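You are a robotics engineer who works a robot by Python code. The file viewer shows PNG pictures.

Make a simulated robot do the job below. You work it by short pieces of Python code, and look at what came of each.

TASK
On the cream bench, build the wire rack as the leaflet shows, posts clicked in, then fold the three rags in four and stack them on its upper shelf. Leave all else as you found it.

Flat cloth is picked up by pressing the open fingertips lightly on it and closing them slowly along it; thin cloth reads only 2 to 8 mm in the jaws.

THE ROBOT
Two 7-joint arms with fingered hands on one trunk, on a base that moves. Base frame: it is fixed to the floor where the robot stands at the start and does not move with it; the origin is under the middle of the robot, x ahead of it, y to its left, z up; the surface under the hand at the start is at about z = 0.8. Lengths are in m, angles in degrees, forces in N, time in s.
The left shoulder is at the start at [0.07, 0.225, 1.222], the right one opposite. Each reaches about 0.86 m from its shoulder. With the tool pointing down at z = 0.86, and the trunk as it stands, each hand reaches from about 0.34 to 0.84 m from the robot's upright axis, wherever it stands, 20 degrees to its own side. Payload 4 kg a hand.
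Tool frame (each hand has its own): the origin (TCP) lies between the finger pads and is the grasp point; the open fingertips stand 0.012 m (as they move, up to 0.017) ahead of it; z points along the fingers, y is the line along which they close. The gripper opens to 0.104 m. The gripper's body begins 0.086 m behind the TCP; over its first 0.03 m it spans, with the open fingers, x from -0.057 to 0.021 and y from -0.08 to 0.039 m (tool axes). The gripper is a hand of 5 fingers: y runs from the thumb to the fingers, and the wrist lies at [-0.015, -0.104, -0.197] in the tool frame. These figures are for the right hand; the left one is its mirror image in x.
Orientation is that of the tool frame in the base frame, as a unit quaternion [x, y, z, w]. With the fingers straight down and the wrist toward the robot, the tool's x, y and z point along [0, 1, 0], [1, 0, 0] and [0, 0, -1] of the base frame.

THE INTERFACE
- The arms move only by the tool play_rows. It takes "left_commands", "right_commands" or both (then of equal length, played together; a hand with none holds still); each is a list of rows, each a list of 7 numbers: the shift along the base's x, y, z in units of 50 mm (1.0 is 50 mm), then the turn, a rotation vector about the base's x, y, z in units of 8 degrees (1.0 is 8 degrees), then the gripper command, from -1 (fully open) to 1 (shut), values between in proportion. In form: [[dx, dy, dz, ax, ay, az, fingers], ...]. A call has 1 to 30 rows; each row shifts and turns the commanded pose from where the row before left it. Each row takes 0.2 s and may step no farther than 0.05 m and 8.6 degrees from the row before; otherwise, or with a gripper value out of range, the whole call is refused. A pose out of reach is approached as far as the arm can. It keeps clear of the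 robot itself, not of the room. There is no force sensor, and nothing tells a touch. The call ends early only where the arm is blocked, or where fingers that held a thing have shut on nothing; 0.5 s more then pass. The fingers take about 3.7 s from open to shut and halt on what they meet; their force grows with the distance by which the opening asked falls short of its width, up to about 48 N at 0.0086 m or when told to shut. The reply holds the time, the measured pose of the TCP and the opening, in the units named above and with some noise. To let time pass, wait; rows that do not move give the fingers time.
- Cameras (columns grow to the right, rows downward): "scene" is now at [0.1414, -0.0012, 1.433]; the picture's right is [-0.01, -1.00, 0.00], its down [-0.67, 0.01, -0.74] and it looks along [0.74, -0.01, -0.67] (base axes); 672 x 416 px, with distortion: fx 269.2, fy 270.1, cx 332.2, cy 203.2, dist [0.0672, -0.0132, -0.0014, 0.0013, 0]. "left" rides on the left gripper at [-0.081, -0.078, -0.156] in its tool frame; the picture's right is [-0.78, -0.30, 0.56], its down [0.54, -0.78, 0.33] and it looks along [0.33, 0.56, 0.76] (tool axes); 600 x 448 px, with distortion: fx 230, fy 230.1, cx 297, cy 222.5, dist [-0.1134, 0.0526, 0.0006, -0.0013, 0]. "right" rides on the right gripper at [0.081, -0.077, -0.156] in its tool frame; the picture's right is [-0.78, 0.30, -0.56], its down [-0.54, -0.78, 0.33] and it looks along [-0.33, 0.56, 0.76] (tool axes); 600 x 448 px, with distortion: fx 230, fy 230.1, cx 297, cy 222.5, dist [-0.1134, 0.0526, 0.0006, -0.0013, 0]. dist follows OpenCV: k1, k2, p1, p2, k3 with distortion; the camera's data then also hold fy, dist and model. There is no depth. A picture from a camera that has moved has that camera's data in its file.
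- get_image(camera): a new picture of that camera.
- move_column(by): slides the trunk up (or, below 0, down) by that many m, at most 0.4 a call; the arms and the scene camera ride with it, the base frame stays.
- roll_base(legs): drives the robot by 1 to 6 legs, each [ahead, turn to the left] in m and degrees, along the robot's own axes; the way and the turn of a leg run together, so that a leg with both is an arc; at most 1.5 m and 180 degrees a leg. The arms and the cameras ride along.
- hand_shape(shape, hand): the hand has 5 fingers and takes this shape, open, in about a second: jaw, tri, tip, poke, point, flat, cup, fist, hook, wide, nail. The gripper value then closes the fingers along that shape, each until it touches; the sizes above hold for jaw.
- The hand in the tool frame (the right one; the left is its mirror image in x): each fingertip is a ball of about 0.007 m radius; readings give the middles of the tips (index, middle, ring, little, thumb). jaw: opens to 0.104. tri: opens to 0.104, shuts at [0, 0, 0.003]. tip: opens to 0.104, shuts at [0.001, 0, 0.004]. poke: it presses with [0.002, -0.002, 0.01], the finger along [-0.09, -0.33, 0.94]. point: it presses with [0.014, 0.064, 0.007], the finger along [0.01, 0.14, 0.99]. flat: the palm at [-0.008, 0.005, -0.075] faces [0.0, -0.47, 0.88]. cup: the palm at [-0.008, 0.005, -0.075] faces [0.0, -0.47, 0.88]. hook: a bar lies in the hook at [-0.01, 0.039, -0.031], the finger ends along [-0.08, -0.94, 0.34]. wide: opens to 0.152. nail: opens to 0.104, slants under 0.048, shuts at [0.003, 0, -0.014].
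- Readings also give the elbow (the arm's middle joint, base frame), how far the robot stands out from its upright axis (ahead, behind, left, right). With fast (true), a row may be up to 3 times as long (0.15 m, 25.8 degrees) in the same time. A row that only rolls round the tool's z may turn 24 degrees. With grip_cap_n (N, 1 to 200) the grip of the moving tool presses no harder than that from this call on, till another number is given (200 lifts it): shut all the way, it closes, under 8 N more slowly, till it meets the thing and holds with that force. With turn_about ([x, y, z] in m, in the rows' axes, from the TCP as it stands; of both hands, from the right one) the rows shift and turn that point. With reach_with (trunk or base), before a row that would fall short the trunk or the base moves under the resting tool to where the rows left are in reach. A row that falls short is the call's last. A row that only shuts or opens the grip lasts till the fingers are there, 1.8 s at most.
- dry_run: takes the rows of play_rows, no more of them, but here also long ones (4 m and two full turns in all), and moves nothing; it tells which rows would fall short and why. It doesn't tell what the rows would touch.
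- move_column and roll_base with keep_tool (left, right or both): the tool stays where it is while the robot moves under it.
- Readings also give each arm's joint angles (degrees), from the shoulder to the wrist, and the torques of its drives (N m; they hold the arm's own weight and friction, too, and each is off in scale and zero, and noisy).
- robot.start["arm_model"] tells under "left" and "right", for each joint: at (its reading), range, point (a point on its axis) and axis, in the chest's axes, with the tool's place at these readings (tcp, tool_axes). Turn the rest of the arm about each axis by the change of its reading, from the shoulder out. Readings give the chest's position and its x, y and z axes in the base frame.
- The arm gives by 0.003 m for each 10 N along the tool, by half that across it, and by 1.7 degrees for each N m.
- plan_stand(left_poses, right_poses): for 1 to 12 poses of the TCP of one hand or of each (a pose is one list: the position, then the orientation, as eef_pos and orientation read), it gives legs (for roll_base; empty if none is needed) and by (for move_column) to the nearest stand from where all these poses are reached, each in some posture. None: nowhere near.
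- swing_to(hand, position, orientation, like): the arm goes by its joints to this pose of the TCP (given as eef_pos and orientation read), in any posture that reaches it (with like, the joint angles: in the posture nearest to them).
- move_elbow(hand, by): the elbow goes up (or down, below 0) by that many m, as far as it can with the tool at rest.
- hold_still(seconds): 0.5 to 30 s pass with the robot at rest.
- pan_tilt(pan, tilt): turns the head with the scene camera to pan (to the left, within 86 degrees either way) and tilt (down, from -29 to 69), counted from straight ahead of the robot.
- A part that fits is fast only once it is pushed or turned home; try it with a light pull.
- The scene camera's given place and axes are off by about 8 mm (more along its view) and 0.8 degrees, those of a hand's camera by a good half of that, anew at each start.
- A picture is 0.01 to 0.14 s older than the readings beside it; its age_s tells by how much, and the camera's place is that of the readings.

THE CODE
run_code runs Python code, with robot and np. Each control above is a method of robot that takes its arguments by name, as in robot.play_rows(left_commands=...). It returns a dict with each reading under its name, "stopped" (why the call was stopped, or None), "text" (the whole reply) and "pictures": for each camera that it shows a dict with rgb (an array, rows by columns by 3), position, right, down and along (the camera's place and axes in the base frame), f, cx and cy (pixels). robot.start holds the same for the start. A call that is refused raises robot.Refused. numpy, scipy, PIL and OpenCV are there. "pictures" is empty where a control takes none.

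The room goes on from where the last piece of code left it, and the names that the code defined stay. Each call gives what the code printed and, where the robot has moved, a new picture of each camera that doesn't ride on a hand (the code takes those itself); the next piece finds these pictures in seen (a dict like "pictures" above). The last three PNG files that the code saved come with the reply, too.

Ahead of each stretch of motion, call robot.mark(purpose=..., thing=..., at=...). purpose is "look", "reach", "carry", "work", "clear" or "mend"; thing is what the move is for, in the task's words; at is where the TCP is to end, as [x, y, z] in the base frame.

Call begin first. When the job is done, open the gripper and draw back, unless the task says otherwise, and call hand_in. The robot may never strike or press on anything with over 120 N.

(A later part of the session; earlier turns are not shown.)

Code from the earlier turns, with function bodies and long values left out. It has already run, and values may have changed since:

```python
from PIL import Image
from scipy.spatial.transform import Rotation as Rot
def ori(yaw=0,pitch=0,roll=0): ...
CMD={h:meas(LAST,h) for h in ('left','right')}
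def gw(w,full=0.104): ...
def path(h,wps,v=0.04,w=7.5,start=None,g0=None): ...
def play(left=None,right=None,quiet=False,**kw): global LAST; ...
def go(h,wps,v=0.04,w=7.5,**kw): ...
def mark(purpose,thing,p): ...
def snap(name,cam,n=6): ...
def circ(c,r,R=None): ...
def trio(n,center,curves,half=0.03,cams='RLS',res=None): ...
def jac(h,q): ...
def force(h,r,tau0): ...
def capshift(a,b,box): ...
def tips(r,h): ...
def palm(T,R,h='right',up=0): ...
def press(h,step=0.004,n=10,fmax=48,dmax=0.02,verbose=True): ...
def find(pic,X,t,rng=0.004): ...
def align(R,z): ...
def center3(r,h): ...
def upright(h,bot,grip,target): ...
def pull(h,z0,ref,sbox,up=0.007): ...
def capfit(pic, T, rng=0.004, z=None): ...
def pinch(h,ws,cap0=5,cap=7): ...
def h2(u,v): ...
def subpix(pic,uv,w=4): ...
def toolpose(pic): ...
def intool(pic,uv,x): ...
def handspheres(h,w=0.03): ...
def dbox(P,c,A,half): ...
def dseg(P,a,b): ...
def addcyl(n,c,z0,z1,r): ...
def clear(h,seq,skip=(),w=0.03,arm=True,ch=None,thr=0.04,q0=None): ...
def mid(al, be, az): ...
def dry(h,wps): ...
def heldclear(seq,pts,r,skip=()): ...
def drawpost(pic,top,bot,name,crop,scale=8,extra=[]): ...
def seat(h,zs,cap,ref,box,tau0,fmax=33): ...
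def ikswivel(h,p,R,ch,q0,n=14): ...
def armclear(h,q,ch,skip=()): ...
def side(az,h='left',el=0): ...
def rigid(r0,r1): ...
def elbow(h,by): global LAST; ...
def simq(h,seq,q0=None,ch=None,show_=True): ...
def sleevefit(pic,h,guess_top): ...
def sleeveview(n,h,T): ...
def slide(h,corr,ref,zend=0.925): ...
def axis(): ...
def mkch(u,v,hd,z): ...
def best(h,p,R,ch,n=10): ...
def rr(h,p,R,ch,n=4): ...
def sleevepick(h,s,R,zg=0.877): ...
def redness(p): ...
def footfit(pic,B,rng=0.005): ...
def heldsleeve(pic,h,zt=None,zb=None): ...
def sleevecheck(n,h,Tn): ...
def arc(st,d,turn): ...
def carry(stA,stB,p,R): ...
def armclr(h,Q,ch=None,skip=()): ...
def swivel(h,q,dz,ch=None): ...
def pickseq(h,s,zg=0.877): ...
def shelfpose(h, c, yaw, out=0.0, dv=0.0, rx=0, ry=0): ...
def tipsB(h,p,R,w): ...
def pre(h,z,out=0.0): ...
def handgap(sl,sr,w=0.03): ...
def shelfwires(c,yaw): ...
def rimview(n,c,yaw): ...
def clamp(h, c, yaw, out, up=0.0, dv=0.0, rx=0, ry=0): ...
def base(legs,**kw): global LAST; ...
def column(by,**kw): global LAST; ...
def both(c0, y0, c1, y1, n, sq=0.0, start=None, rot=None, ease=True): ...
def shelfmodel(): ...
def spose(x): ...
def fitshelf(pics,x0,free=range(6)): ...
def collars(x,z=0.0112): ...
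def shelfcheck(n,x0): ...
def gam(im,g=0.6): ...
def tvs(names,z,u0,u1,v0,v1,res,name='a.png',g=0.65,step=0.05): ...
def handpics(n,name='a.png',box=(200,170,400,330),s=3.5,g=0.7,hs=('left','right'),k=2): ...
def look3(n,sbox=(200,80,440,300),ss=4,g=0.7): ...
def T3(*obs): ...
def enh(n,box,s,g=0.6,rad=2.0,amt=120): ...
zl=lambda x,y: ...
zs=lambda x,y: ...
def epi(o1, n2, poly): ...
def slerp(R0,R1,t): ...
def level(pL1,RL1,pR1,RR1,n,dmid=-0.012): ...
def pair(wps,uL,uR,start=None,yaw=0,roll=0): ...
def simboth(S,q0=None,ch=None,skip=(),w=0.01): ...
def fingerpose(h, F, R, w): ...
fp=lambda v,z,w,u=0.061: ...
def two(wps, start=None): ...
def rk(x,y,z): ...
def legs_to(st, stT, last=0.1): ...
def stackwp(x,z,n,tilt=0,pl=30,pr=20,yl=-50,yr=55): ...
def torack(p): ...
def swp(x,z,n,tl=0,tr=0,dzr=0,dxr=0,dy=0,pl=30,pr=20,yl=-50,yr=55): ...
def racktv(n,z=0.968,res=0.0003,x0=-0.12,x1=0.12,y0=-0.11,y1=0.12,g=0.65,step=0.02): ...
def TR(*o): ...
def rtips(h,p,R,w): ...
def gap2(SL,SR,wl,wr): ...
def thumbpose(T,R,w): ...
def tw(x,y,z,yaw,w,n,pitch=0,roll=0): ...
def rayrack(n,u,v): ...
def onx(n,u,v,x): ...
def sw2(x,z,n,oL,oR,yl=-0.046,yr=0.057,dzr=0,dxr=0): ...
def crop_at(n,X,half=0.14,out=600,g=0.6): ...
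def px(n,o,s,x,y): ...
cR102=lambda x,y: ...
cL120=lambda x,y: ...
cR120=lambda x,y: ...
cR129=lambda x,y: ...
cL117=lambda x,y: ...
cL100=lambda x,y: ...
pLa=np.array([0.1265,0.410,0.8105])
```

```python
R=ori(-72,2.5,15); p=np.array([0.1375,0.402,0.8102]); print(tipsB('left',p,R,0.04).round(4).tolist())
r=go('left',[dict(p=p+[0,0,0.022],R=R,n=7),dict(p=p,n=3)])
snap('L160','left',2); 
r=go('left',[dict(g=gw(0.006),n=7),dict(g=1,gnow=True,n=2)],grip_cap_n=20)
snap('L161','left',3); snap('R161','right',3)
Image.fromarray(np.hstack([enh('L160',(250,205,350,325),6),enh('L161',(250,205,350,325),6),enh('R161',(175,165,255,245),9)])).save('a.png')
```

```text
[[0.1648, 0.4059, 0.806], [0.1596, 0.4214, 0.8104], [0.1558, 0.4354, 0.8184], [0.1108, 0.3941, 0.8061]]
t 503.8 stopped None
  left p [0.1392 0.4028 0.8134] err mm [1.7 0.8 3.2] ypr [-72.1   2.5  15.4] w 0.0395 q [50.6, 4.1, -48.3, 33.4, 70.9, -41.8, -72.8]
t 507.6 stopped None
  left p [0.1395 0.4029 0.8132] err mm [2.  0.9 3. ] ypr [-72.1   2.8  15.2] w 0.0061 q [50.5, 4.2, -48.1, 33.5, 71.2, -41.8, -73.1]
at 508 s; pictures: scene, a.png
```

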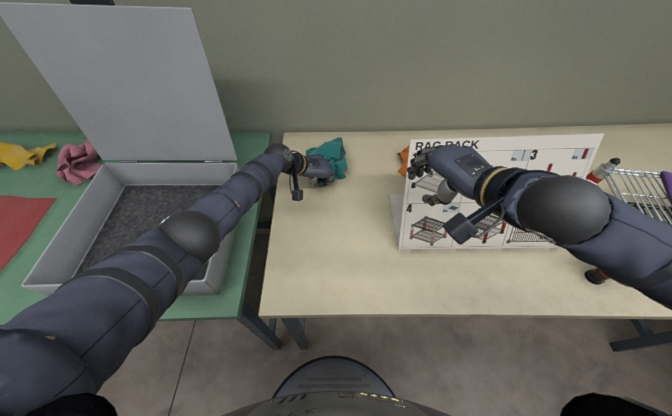

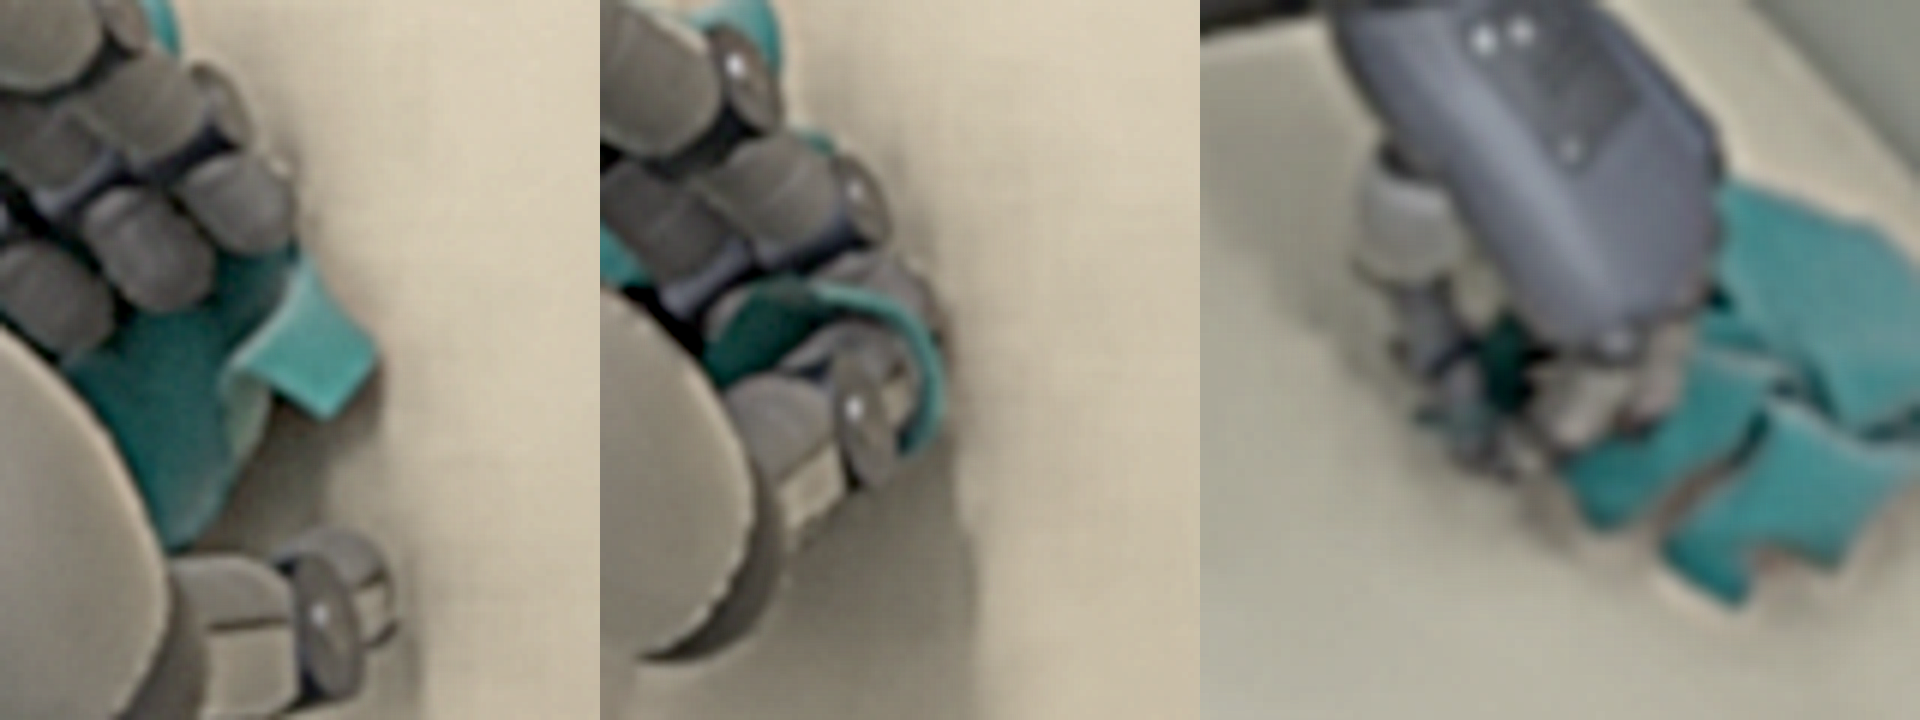

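```python
SL=path('left',[dict(p=[0.135,0.395,0.85],n=3),dict(p=[0.125,0.37,1.02],R=ori(-45,12,8),n=6),dict(p=[0.12,0.37,1.225],R=ori(-15,28,0),n=7)])
Q=simboth({'left':SL})
mark('work','teal rag',[0.12,0.37,1.225])
r=play(left=SL); look3(162,(260,20,420,220),4.5)
```

```text
q end [ 55.  14. -32. 105.  18. -82.  28.] max step 12.0 min margin 29.0 joint 2 err 0.0 elbow [-0.12  0.07  1.13]
arm clearance {}
clearance (m,row,sphere of 84): {'bench': (0.0116, 0, 0)} q end 
t 511.3 stopped None
  left p [0.121  0.3712 1.2248] err mm [ 1.   1.2 -0.2] ypr [-14.8  27.9   0.1] w 0.0038 q [57.8, 17.3, -36.4, 104.7, 19.9, -81.2, 31.6]
at 512 s; pictures: scene, s.png, l.png, r.png
```

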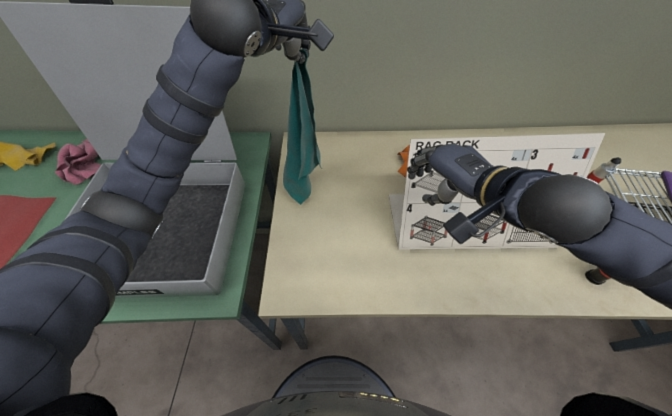

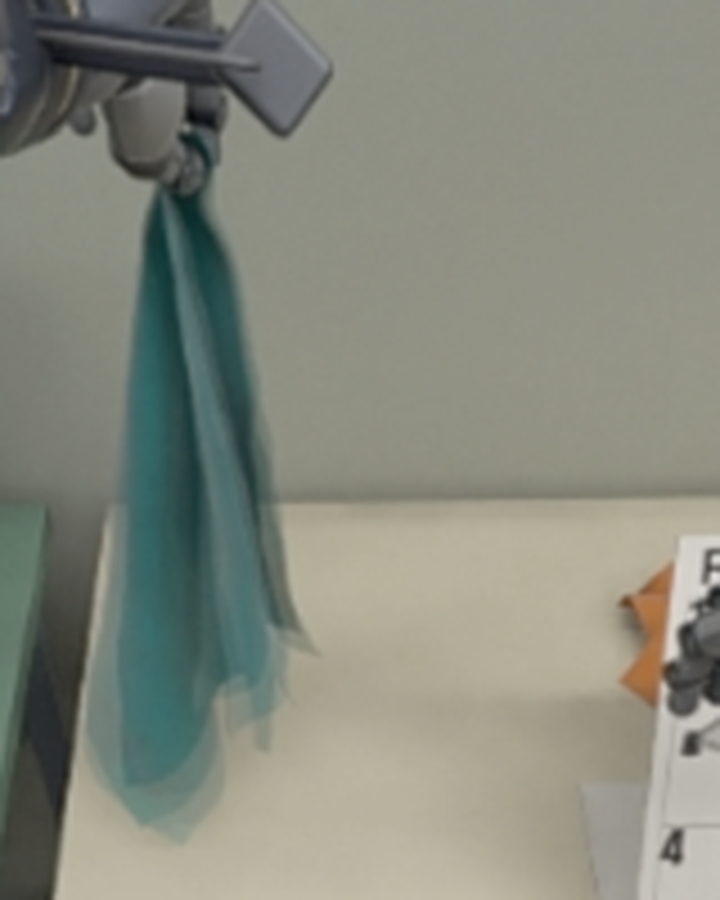

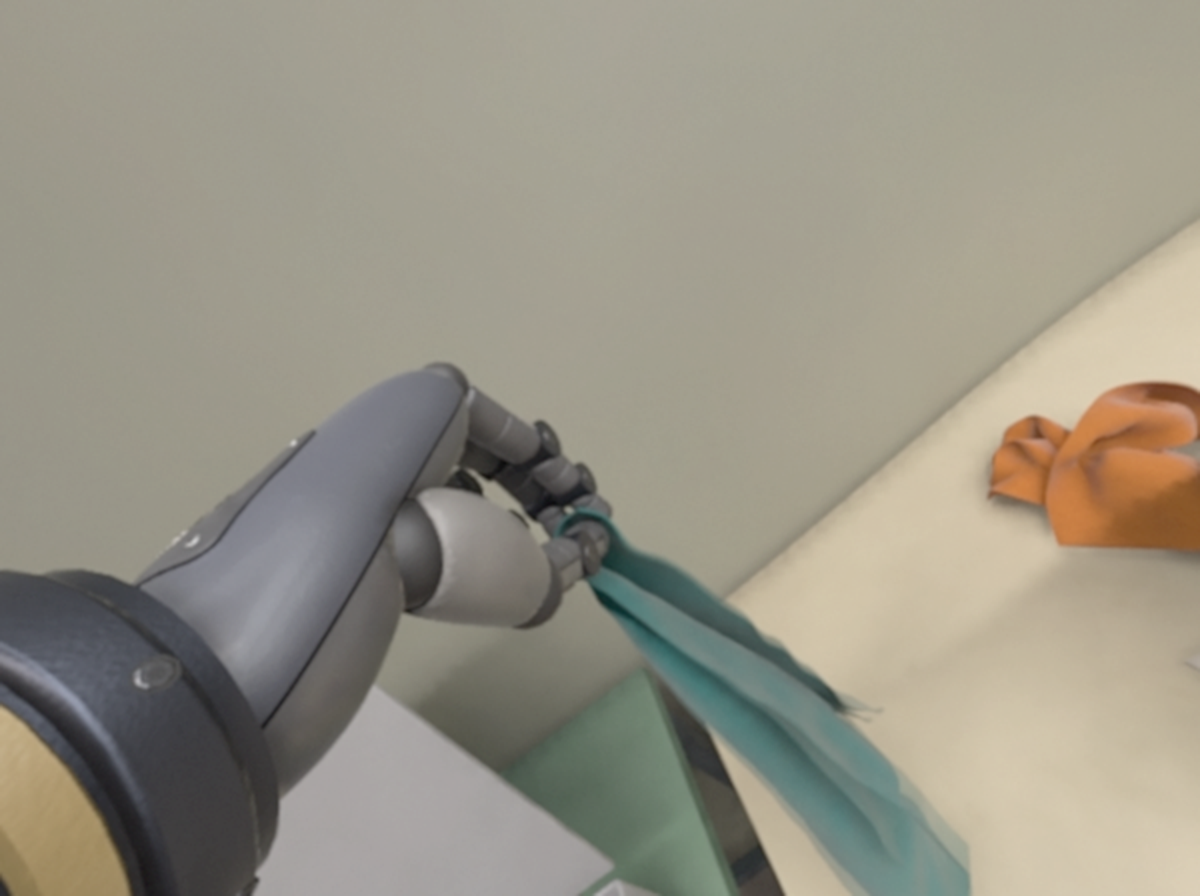

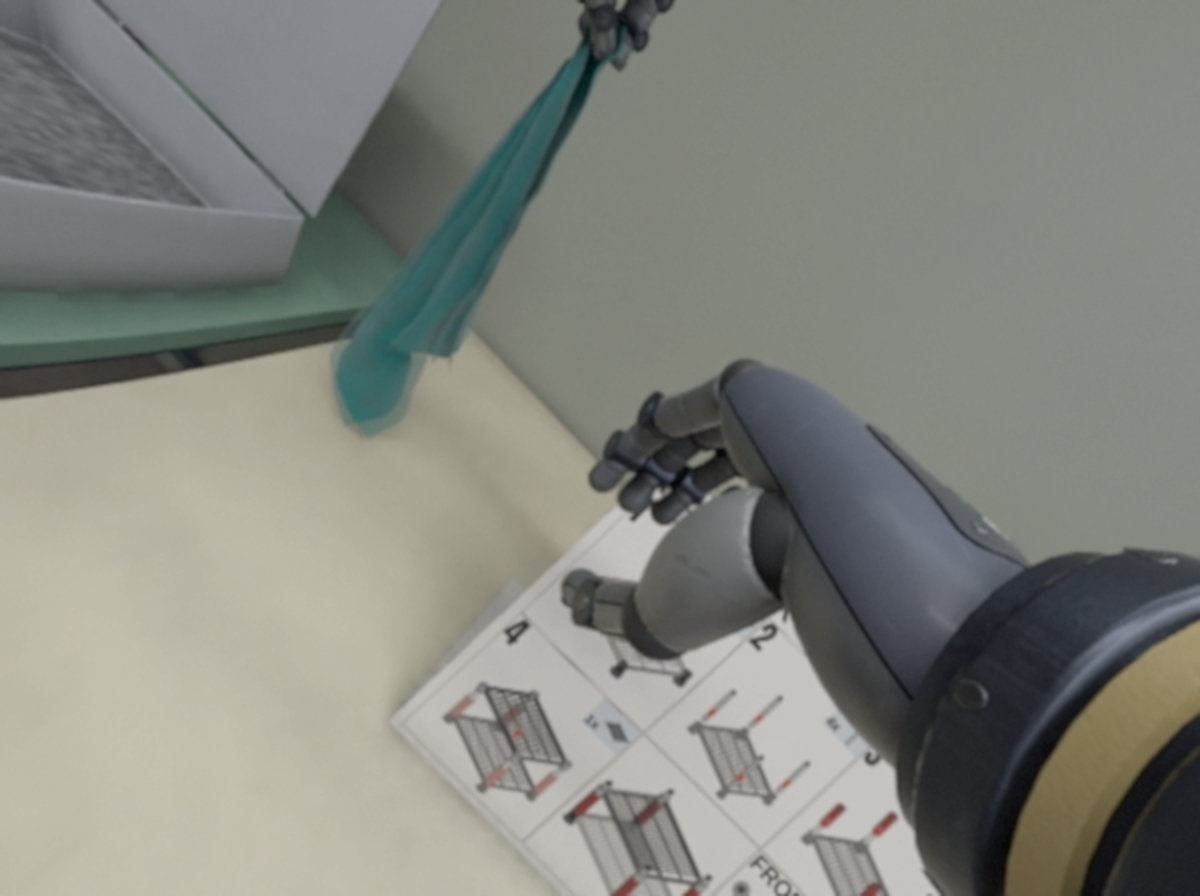

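```python
mark('carry','teal rag',[0.12,0.10,1.225])
r=base([[-0.275,0]]); print(axis())
import time
time.sleep(2)
look3(163,(260,20,420,220),4.5)
```

```text
t 515.1 stopped None
left B [0.1183 0.0911 1.2254] w 0.0038 q [57.8, 17.3, -36.4, 104.7, 19.9, -81.2, 31.5] elb [-0.1355 -0.2082  1.141 ]
right B [ 0.3404 -0.1154  1.0919] w 0.0353 q [25.0, 60.6, -34.1, 144.0, 29.4, -63.6, 45.7] elb [ 0.6801 -0.4103  1.148 ]
base [ 0.1719 -0.5616] hd -0.8999999999999986 chest z 1.2971
(np.float64(0.17191399781628472), np.float64(-0.5615578486272117), np.float64(-0.8999999999999986))
at 518 s; pictures: scene, s.png, l.png, r.png
```

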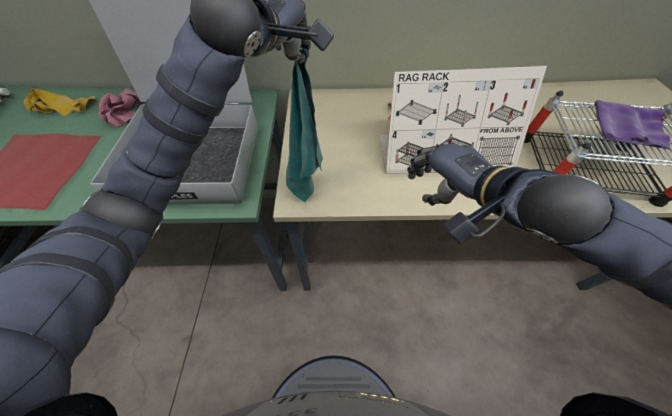

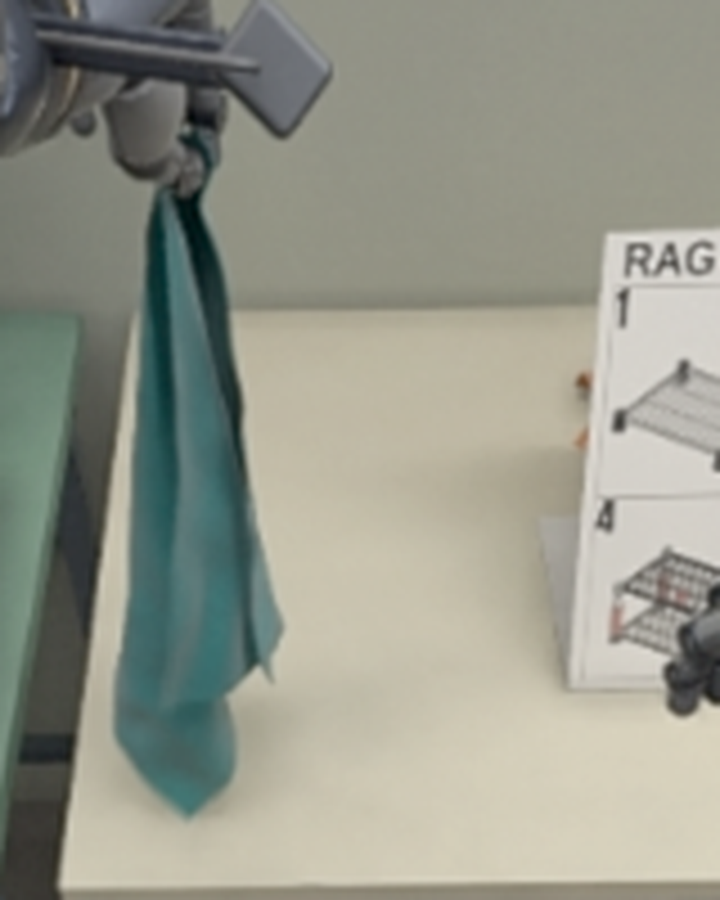

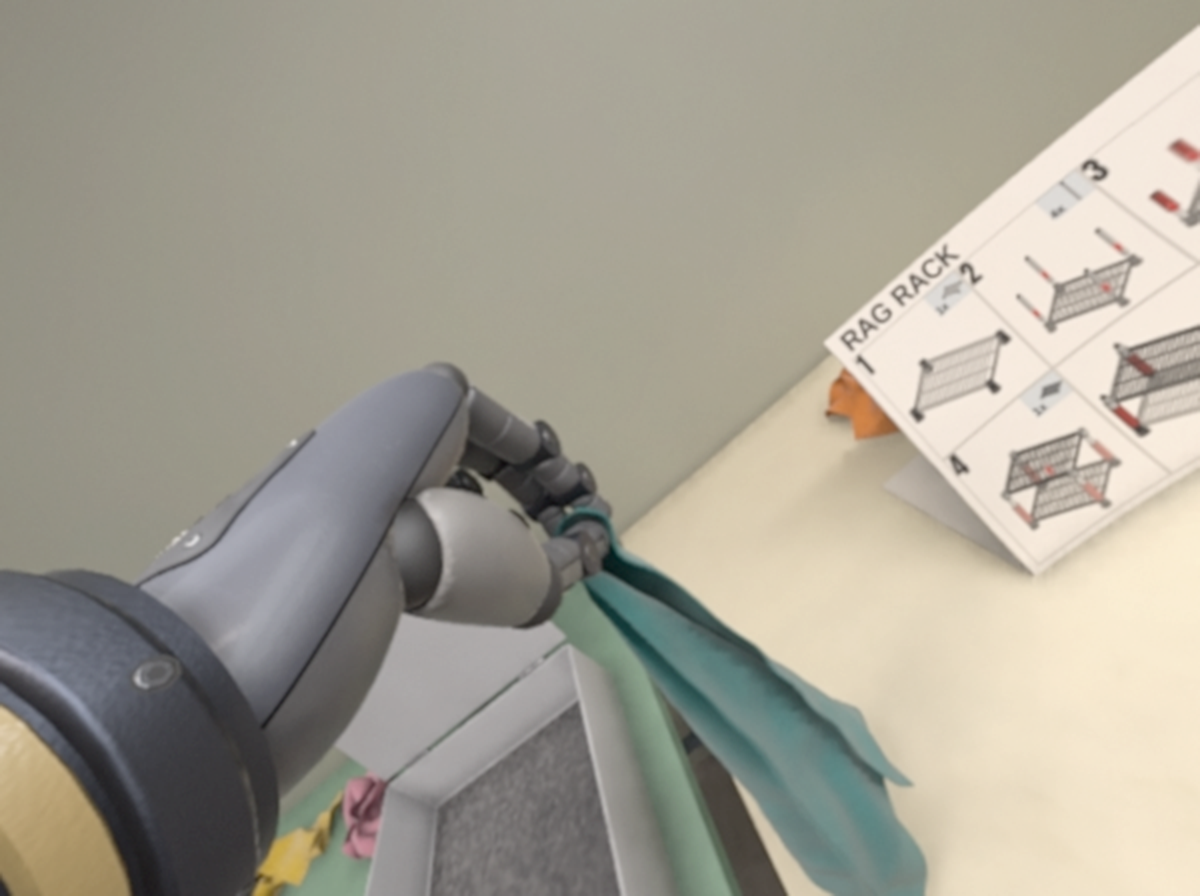

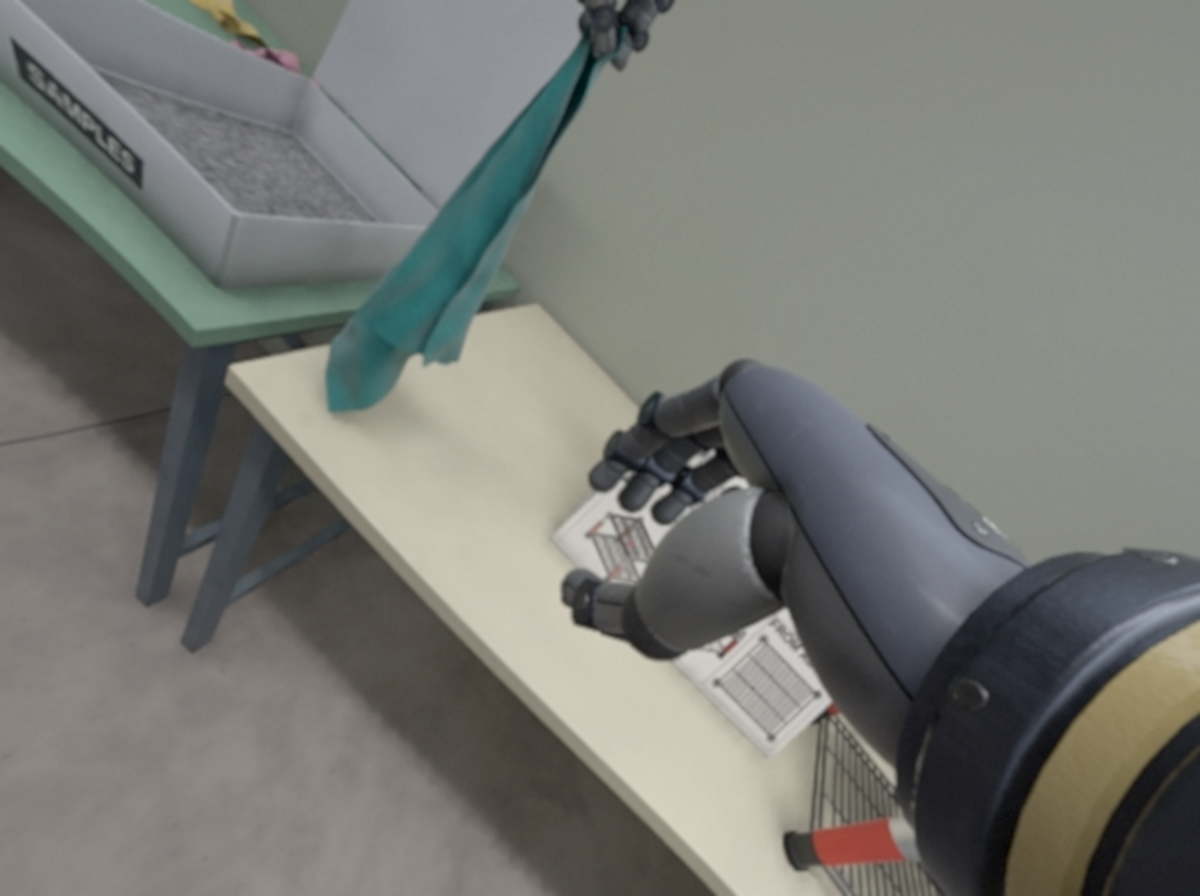

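```python
snap('S164','scene',3); snap('L164','left',3); snap('R164','right',3)
Image.fromarray(np.hstack([enh('S164',(275,40,335,210),6),enh('R164',(155,10,325,215),6*170/205)[:1020]])).save('a.png')
Image.fromarray(enh('L164',(265,235,475,448),5)).save('b.png')
```

```text
at 521 s; pictures: a.png, b.png
```

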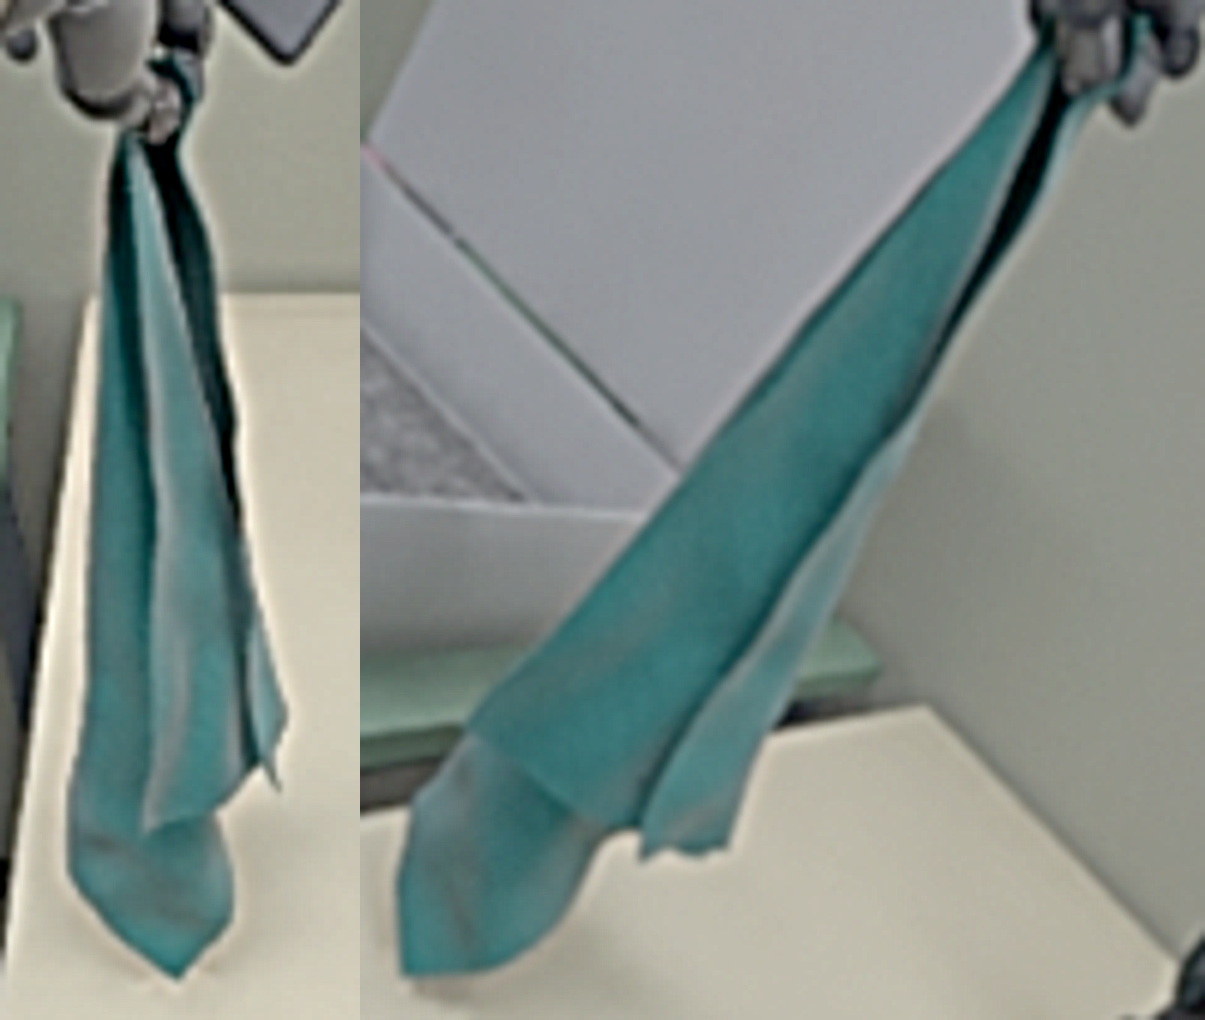

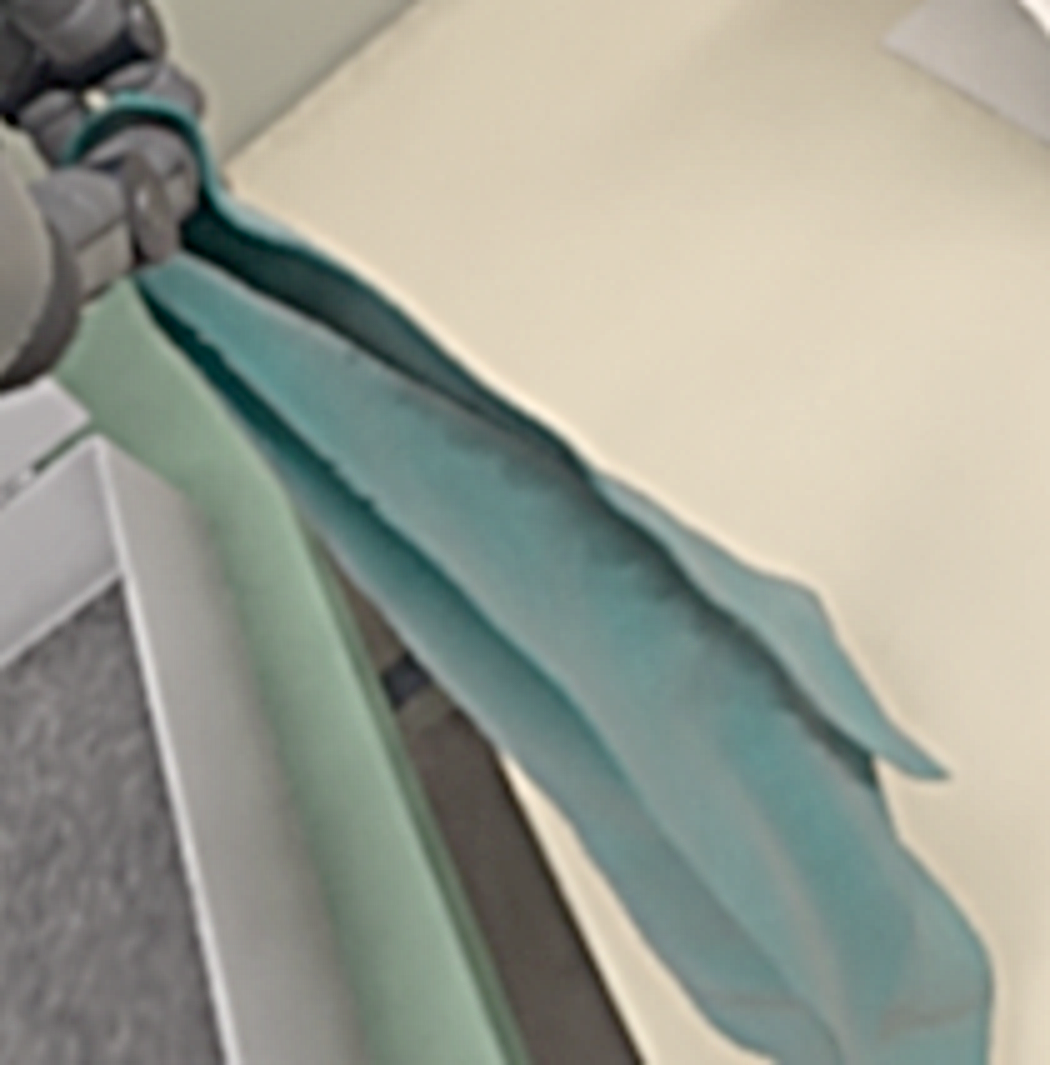

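```python
print('B',T3(('S164',321.7,171.7),('L164',454.6,390),('R164',211.5,182.8)))
print('bend',T3(('S164',322.8,159.7),('L164',428.6,353.4),('R164',229,180.4)))
print('D',T3(('S164',275+143/6,40+835/6),('R164',155+105/4.976,10+728/4.976)))
print('C',T3(('S164',275+180/6,40+980/6),('R164',155+42/4.976,10+975/4.976)))
polyR=[(211.5,182.8),(213.3,170.8),(223.3,150.7),(245,122),(268,92)]
for o in (('L164',439,386),('L164',421,369),('L164',400,345)): print('hem',epi(o,'R164',polyR))
print('front fold bottom',T3(('S164',275+255/6,40+770/6),('R164',155+240/4.976,10+830/4.976)))
```

```text
B (array([0.1487, 0.0654, 0.9369]), [[-0.2, -0.2], [0.6, -0.9], [-0.6, -0.0]])
bend (array([0.1521, 0.1182, 0.9308]), [[0.1, -0.6], [0.4, -0.3], [-1.0, 0.2]])
D (array([0.0911, 0.0226, 0.9564]), [[0.0, -0.0], [-0.0, 0.0]])
C (array([0.0942, 0.0454, 0.8164]), [[0.0, -0.2], [-0.2, 0.1]])
hem (array([0.1365, 0.0711, 0.9555]), np.float64(1.6))
hem (array([0.1356, 0.0704, 1.0174]), np.float64(0.0))
hem (array([0.1379, 0.0756, 1.074 ]), np.float64(0.2))
front fold bottom (array([0.1361, 0.062 , 0.9443]), [[-0.8, 2.4], [3.5, -1.2]])
at 521 s; pictures: none, as the robot has not moved
```

```python
print(ori(-45,0,70).as_matrix().round(2))
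pl=CMD['left'][0]; Bp=np.array([0.143,0.075,0.950])
for dyaw in (40,55,70):
    Qz=Rot.from_euler('z',dyaw,degrees=True); piv=np.array([pl[0],pl[1]-0.003,0]); B2=piv+Qz.apply(Bp-piv)
    SL=path('left',[dict(R=Qz*CMD['left'][1],w=5)]); RR=ori(-90+dyaw-12,0,72); zt=RR.apply([0,0,1])
    SR=path('right',[dict(p=B2-0.08*zt,R=RR,g=gw(0.03)),dict(p=B2,n=3)])
    print(dyaw,B2.round(3)); simq('left',SL); Q=simq('right',SR); armclr('right',Q); clear('right',SR,arm=False)
```

```text
[[-0.24  0.71 -0.66]
 [ 0.24  0.71  0.66]
 [ 0.94 -0.   -0.34]]
40 [0.145 0.094 0.95 ]
q end [  64.    2.  -47.   93.  -13. -109.   56.] max step 5.0 min margin 6.0 joint 6 err 0.0 elbow [-0.05 -0.19  1.17]
q end [ 14. -19. -23.  72. -75. -40. 147.] max step 12.0 min margin 2.0 joint 4 err 0.0 elbow [ 0.28 -0.4   1.  ]
arm clearance {}
clearance (m,row,sphere of 84): {} q end 
55 [0.142 0.101 0.95 ]
q end [  65.   -7.  -44.   81.  -28. -115.   58.] max step 9.0 min margin 0.0 joint 6 err 0.0 elbow [ 0.   -0.19  1.17]
q end [ 11. -23.  -8.  77. -44. -18. 103.] max step 8.0 min margin 0.0 joint 2 err 0.0 elbow [ 0.27 -0.41  1.  ]
arm clearance {}
clearance (m,row,sphere of 84): {} q end 
70 [0.137 0.107 0.95 ]
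q end [  64.  -20.  -32.   66.  -50. -115.   59.] max step 9.0 min margin 0.0 joint 6 err 0.0 elbow [ 0.07 -0.21  1.18]
q end [ 18.  -7. -20.  75.  -2. -19.  80.] max step 6.0 min margin 4.0 joint 4 err 0.0 elbow [ 0.35 -0.38  0.99]
arm clearance {}
clearance (m,row,sphere of 84): {} q end
at 521 s; pictures: none, as the robot has not moved
```

```python
for (u,v,z,yaw,pt) in ((0.12,0.10,1.20,35,28),(0.12,0.10,1.20,40,38),(0.10,0.12,1.20,40,33),(0.12,0.12,1.19,45,35),(0.14,0.12,1.20,35,35)):
    SL=path('left',[dict(p=[u,v,z],R=ori(yaw,pt),w=5)]); print((u,v,z,yaw,pt)); simq('left',SL)
    dyaw=yaw+15; Qz=Rot.from_euler('z',dyaw,degrees=True); B2=np.array([u,v,z-1.225])+Qz.apply(Bp-[pl[0],pl[1]-0.003,0])
    for yr,ro,pr in ((-12,72,0),(-5,65,0),(0,65,10)):
        RR=ori(-90+dyaw+yr+12,pr,ro); zt=RR.apply([0,0,1]); SR=path('right',[dict(p=B2-0.08*zt,R=RR,g=gw(0.03)),dict(p=B2,n=3)]); print('    ',-90+dyaw+yr+12,ro,pr,end=' '); Q=simq('right',SR)
```

```text
(0.12, 0.1, 1.2, 35, 28)
q end [  64.   -2.  -49.   83.  -20. -111.   62.] max step 5.0 min margin 4.0 joint 6 err 0.0 elbow [-0.02 -0.19  1.17]
     -40 72 0 q end [ 15. -16.  -9.  71. -20. -13.  86.] max step 7.0 min margin 3.0 joint 4 err 0.0 elbow [ 0.3  -0.39  1.  ]
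     -33 65 0 q end [ 20.  -6. -21.  73.  -8. -24.  84.] max step 7.0 min margin 4.0 joint 4 err 0.0 elbow [ 0.36 -0.37  1.  ]
     -28 65 10 q end [ 20.  -4. -22.  70.  -2. -13.  72.] max step 7.0 min margin 4.0 joint 4 err 0.0 elbow [ 0.37 -0.37  0.99]
(0.12, 0.1, 1.2, 40, 38)
q end [  63.   -4.  -54.   81.  -31. -111.   66.] max step 6.0 min margin 4.0 joint 6 err 0.0 elbow [-0.01 -0.19  1.16]
     -35 72 0 q end [ 18. -10. -15.  70.  -6. -14.  80.] max step 7.0 min margin 3.0 joint 4 err 0.0 elbow [ 0.33 -0.38  0.99]
     -28 65 0 q end [ 23.  -2. -25.  71.   5. -22.  77.] max step 7.0 min margin 4.0 joint 4 err 0.0 elbow [ 0.38 -0.35  1.  ]
     -23 65 10 q end [ 24.   1. -28.  68.  13. -12.  65.] max step 8.0 min margin 4.0 joint 4 err 0.0 elbow [ 0.4  -0.35  1.  ]
(0.1, 0.12, 1.2, 40, 33)
q end [  65.   -2.  -50.   78.  -26. -109.   65.] max step 5.0 min margin 6.0 joint 6 err 0.0 elbow [-0.02 -0.19  1.17]
     -35 72 0 q end [ 22. -14. -13.  62.  -9. -11.  81.] max step 8.0 min margin 4.0 joint 4 err 0.0 elbow [ 0.31 -0.36  1.01]
     -28 65 0 q end [ 27.  -5. -24.  64.   3. -20.  77.] max step 7.0 min margin 4.0 joint 4 err 0.0 elbow [ 0.36 -0.33  1.01]
     -23 65 10 q end [ 28.  -2. -28.  61.  12. -10.  65.] max step 9.0 min margin 5.0 joint 4 err 0.0 elbow [ 0.38 -0.33  1.01]
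(0.12, 0.12, 1.19, 45, 35)
q end [  66.   -7.  -52.   70.  -30. -111.   70.] max step 6.0 min margin 4.0 joint 6 err 0.0 elbow [ 0.01 -0.19  1.17]
     -30 72 0 q end [ 25.  -5. -22.  60.  11.  -9.  73.] max step 8.0 min margin 4.0 joint 4 err 0.0 elbow [ 0.36 -0.34  1.01]
     -23 65 0 q end [ 30.   2. -31.  61.  23. -17.  67.] max step 9.0 min margin 5.0 joint 4 err 0.0 elbow [ 0.4  -0.31  1.02]
     -18 65 10 q end [ 34.   7. -42.  57.  36.  -4.  57.] max step 10.0 min margin 6.0 joint 4 err 0.0 elbow [ 0.42 -0.3   1.03]
(0.14, 0.12, 1.2, 35, 35)
q end [  64.   -5.  -52.   77.  -26. -106.   65.] max step 6.0 min margin 9.0 joint 6 err 0.0 elbow [-0.   -0.19  1.17]
     -40 72 0 q end [ 19. -14.  -9.  67. -15. -13.  84.] max step 8.0 min margin 3.0 joint 4 err 0.0 elbow [ 0.32 -0.37  1.  ]
     -33 65 0 q end [ 23.  -4. -21.  69.  -2. -22.  82.] max step 7.0 min margin 4.0 joint 4 err 0.0 elbow [ 0.37 -0.35  1.  ]
     -28 65 10 q end [ 23.  -2. -23.  67.   5. -12.  69.] max step 8.0 min margin 5.0 joint 4 err 0.0 elbow [ 0.38 -0.35  1.  ]
at 521 s; pictures: none, as the robot has not moved
```

```python
u,v,z,yaw,pt=0.13,0.12,1.20,32,30
Qz=Rot.from_euler('z',yaw+15,degrees=True); B2=np.array([u,v,z-1.225])+Qz.apply(Bp-[pl[0],pl[1]-0.003,0]); print(B2)
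RR=ori(-30,0,66); zt=RR.apply([0,0,1])
SR=path('right',[dict(p=B2-0.10*zt+[0.005,0.01,0],R=RR,g=gw(0.03),n=13)]); n=len(SR)
SL=path('left',[dict(p=[u,v,z],R=ori(yaw,pt),n=n)])
Q=simboth({'left':SL,'right':SR},w=0.03)
mark('reach','teal rag',B2)
r=play(left=SL,right=SR); time.sleep(2.5); look3(165,(270,40,400,220),5)
```

```text
[0.1564 0.1306 0.925 ]
q end [  65.   -3.  -49.   80.  -20. -106.   62.] max step 4.0 min margin 9.0 joint 6 err 0.0 elbow [-0.02 -0.19  1.17]
arm clearance {}
clearance (m,row,sphere of 84): {} q end 
q end [ 18.  12. -23.  88.  15. -30.  77.] max step 5.0 min margin 4.0 joint 4 err 0.0 elbow [ 0.46 -0.38  0.99]
arm clearance {}
clearance (m,row,sphere of 84): {} q end 
gap 0.141 13 13
t 523.7 stopped None
  left p [0.1298 0.1215 1.2006] err mm [-0.2  1.5  0.6] ypr [31.9 29.8  0.2] w 0.0038 q [66.2, -2.0, -51.3, 79.4, -17.7, -106.2, 63.7]
  right p [0.241  0.0968 0.966 ] err mm [0.4 1.9 0.3] ypr [-30.   -0.5  66. ] w 0.0293 q [18.5, 12.0, -23.2, 88.2, 15.7, -29.9, 78.0]
at 526 s; pictures: scene, s.png, l.png, r.png
```

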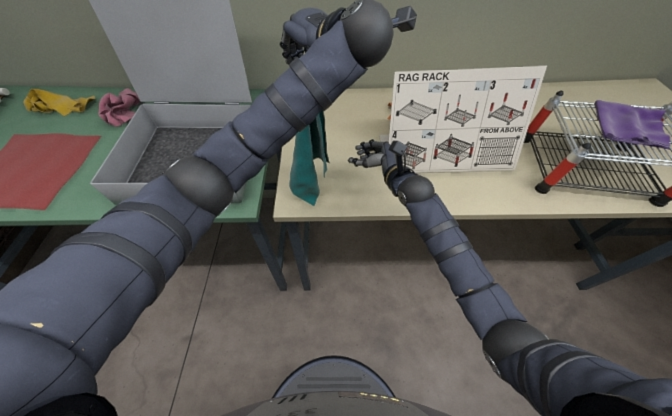

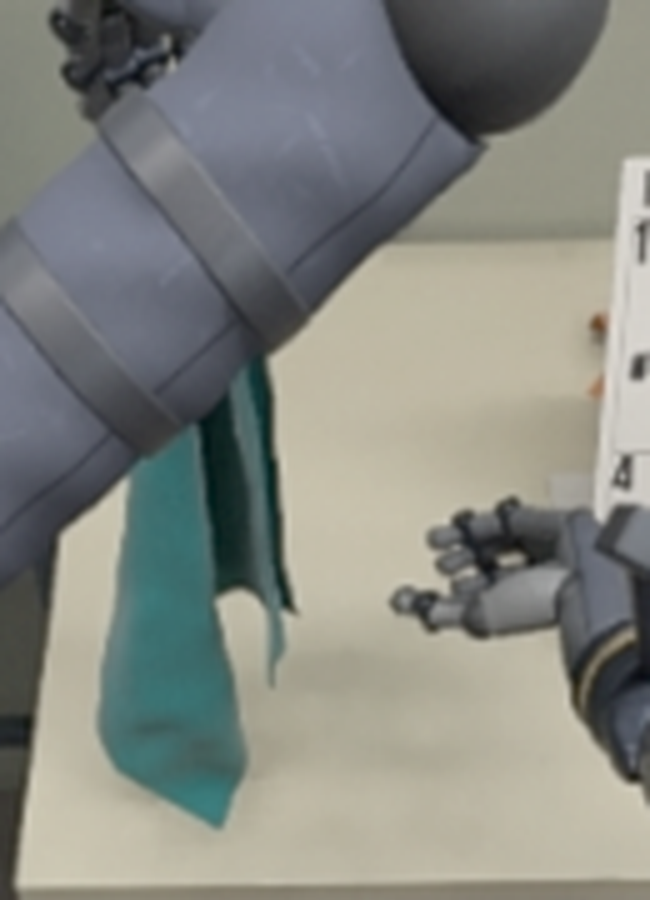

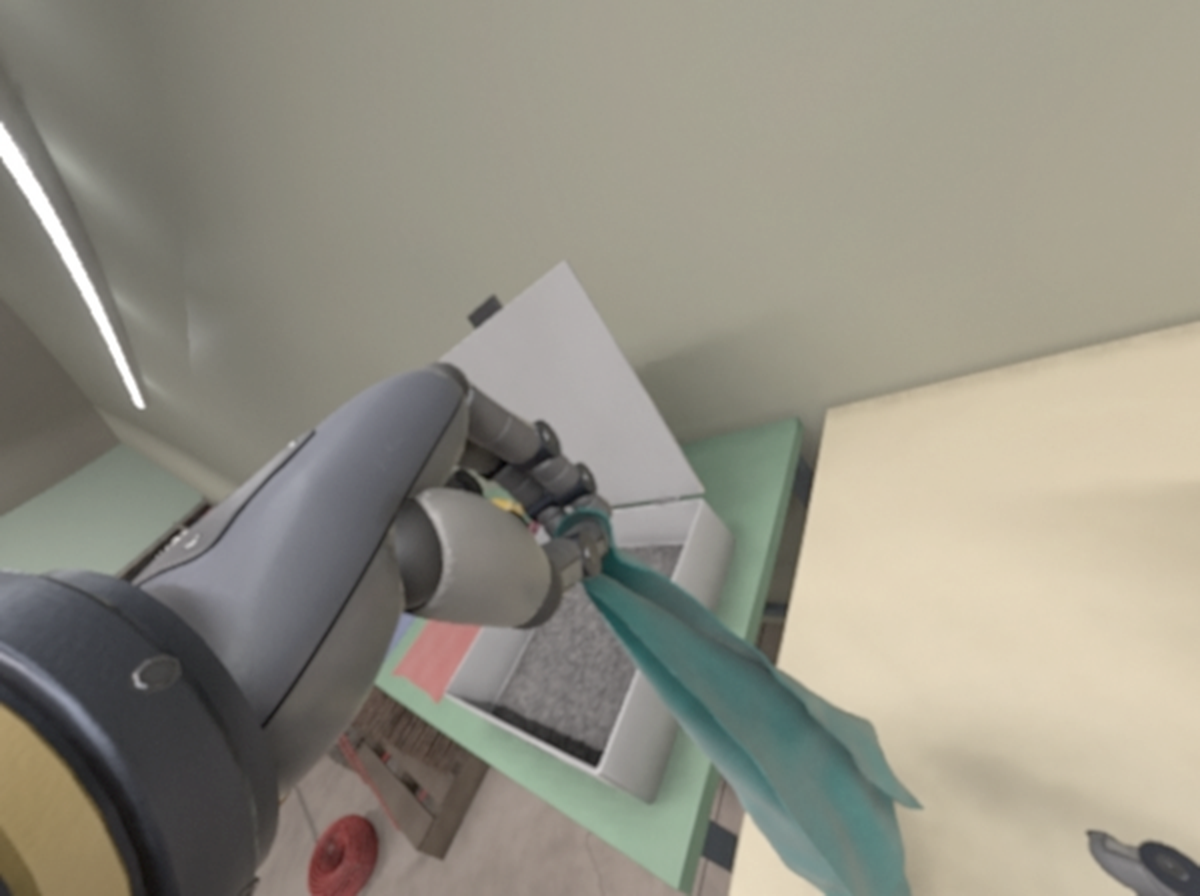

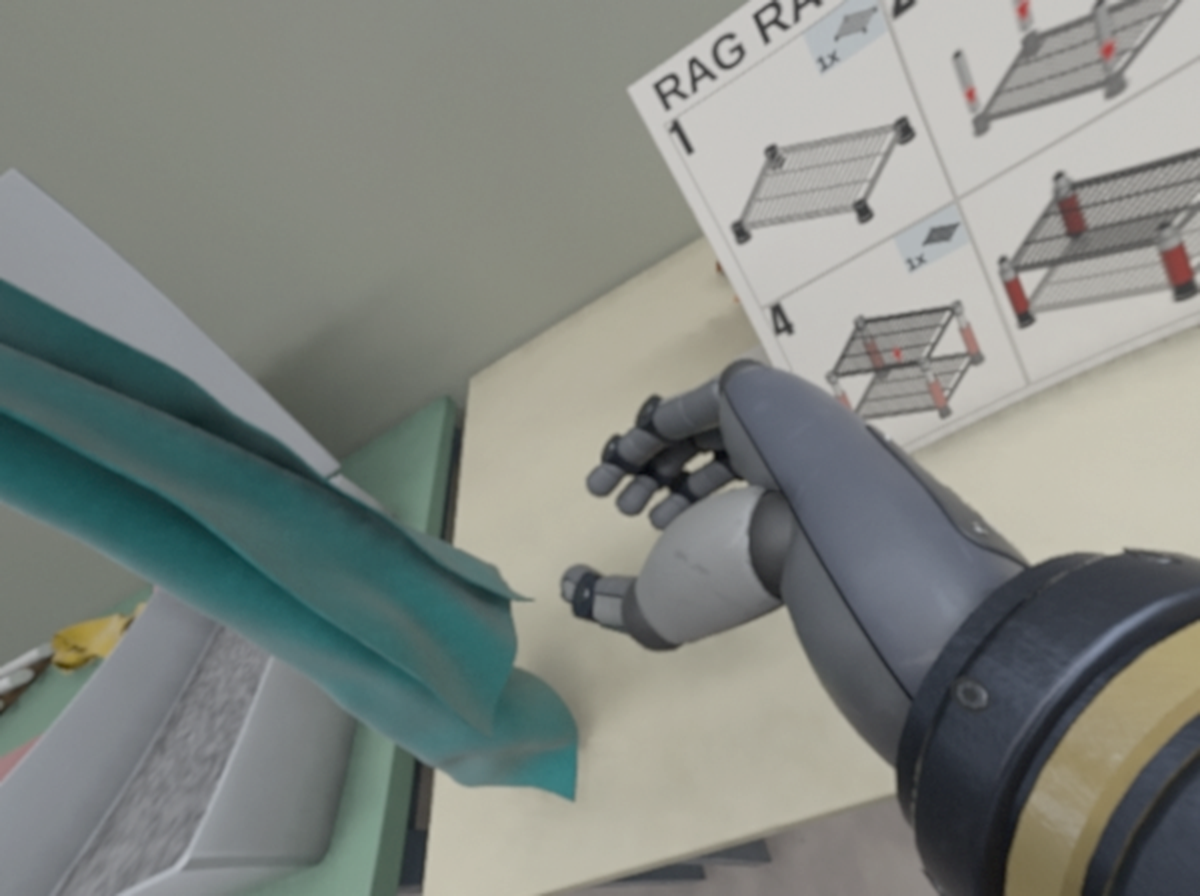

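```python
snap('S166','scene',3); snap('L166','left',3); snap('R166','right',3)
Image.fromarray(np.hstack([enh('S166',(300,130,345,190),14),enh('R166',(180,245,300,385),6),enh('L166',(400,340,480,448),840/108)[:840]])).save('a.png')
```

```text
at 526 s; pictures: a.png
```

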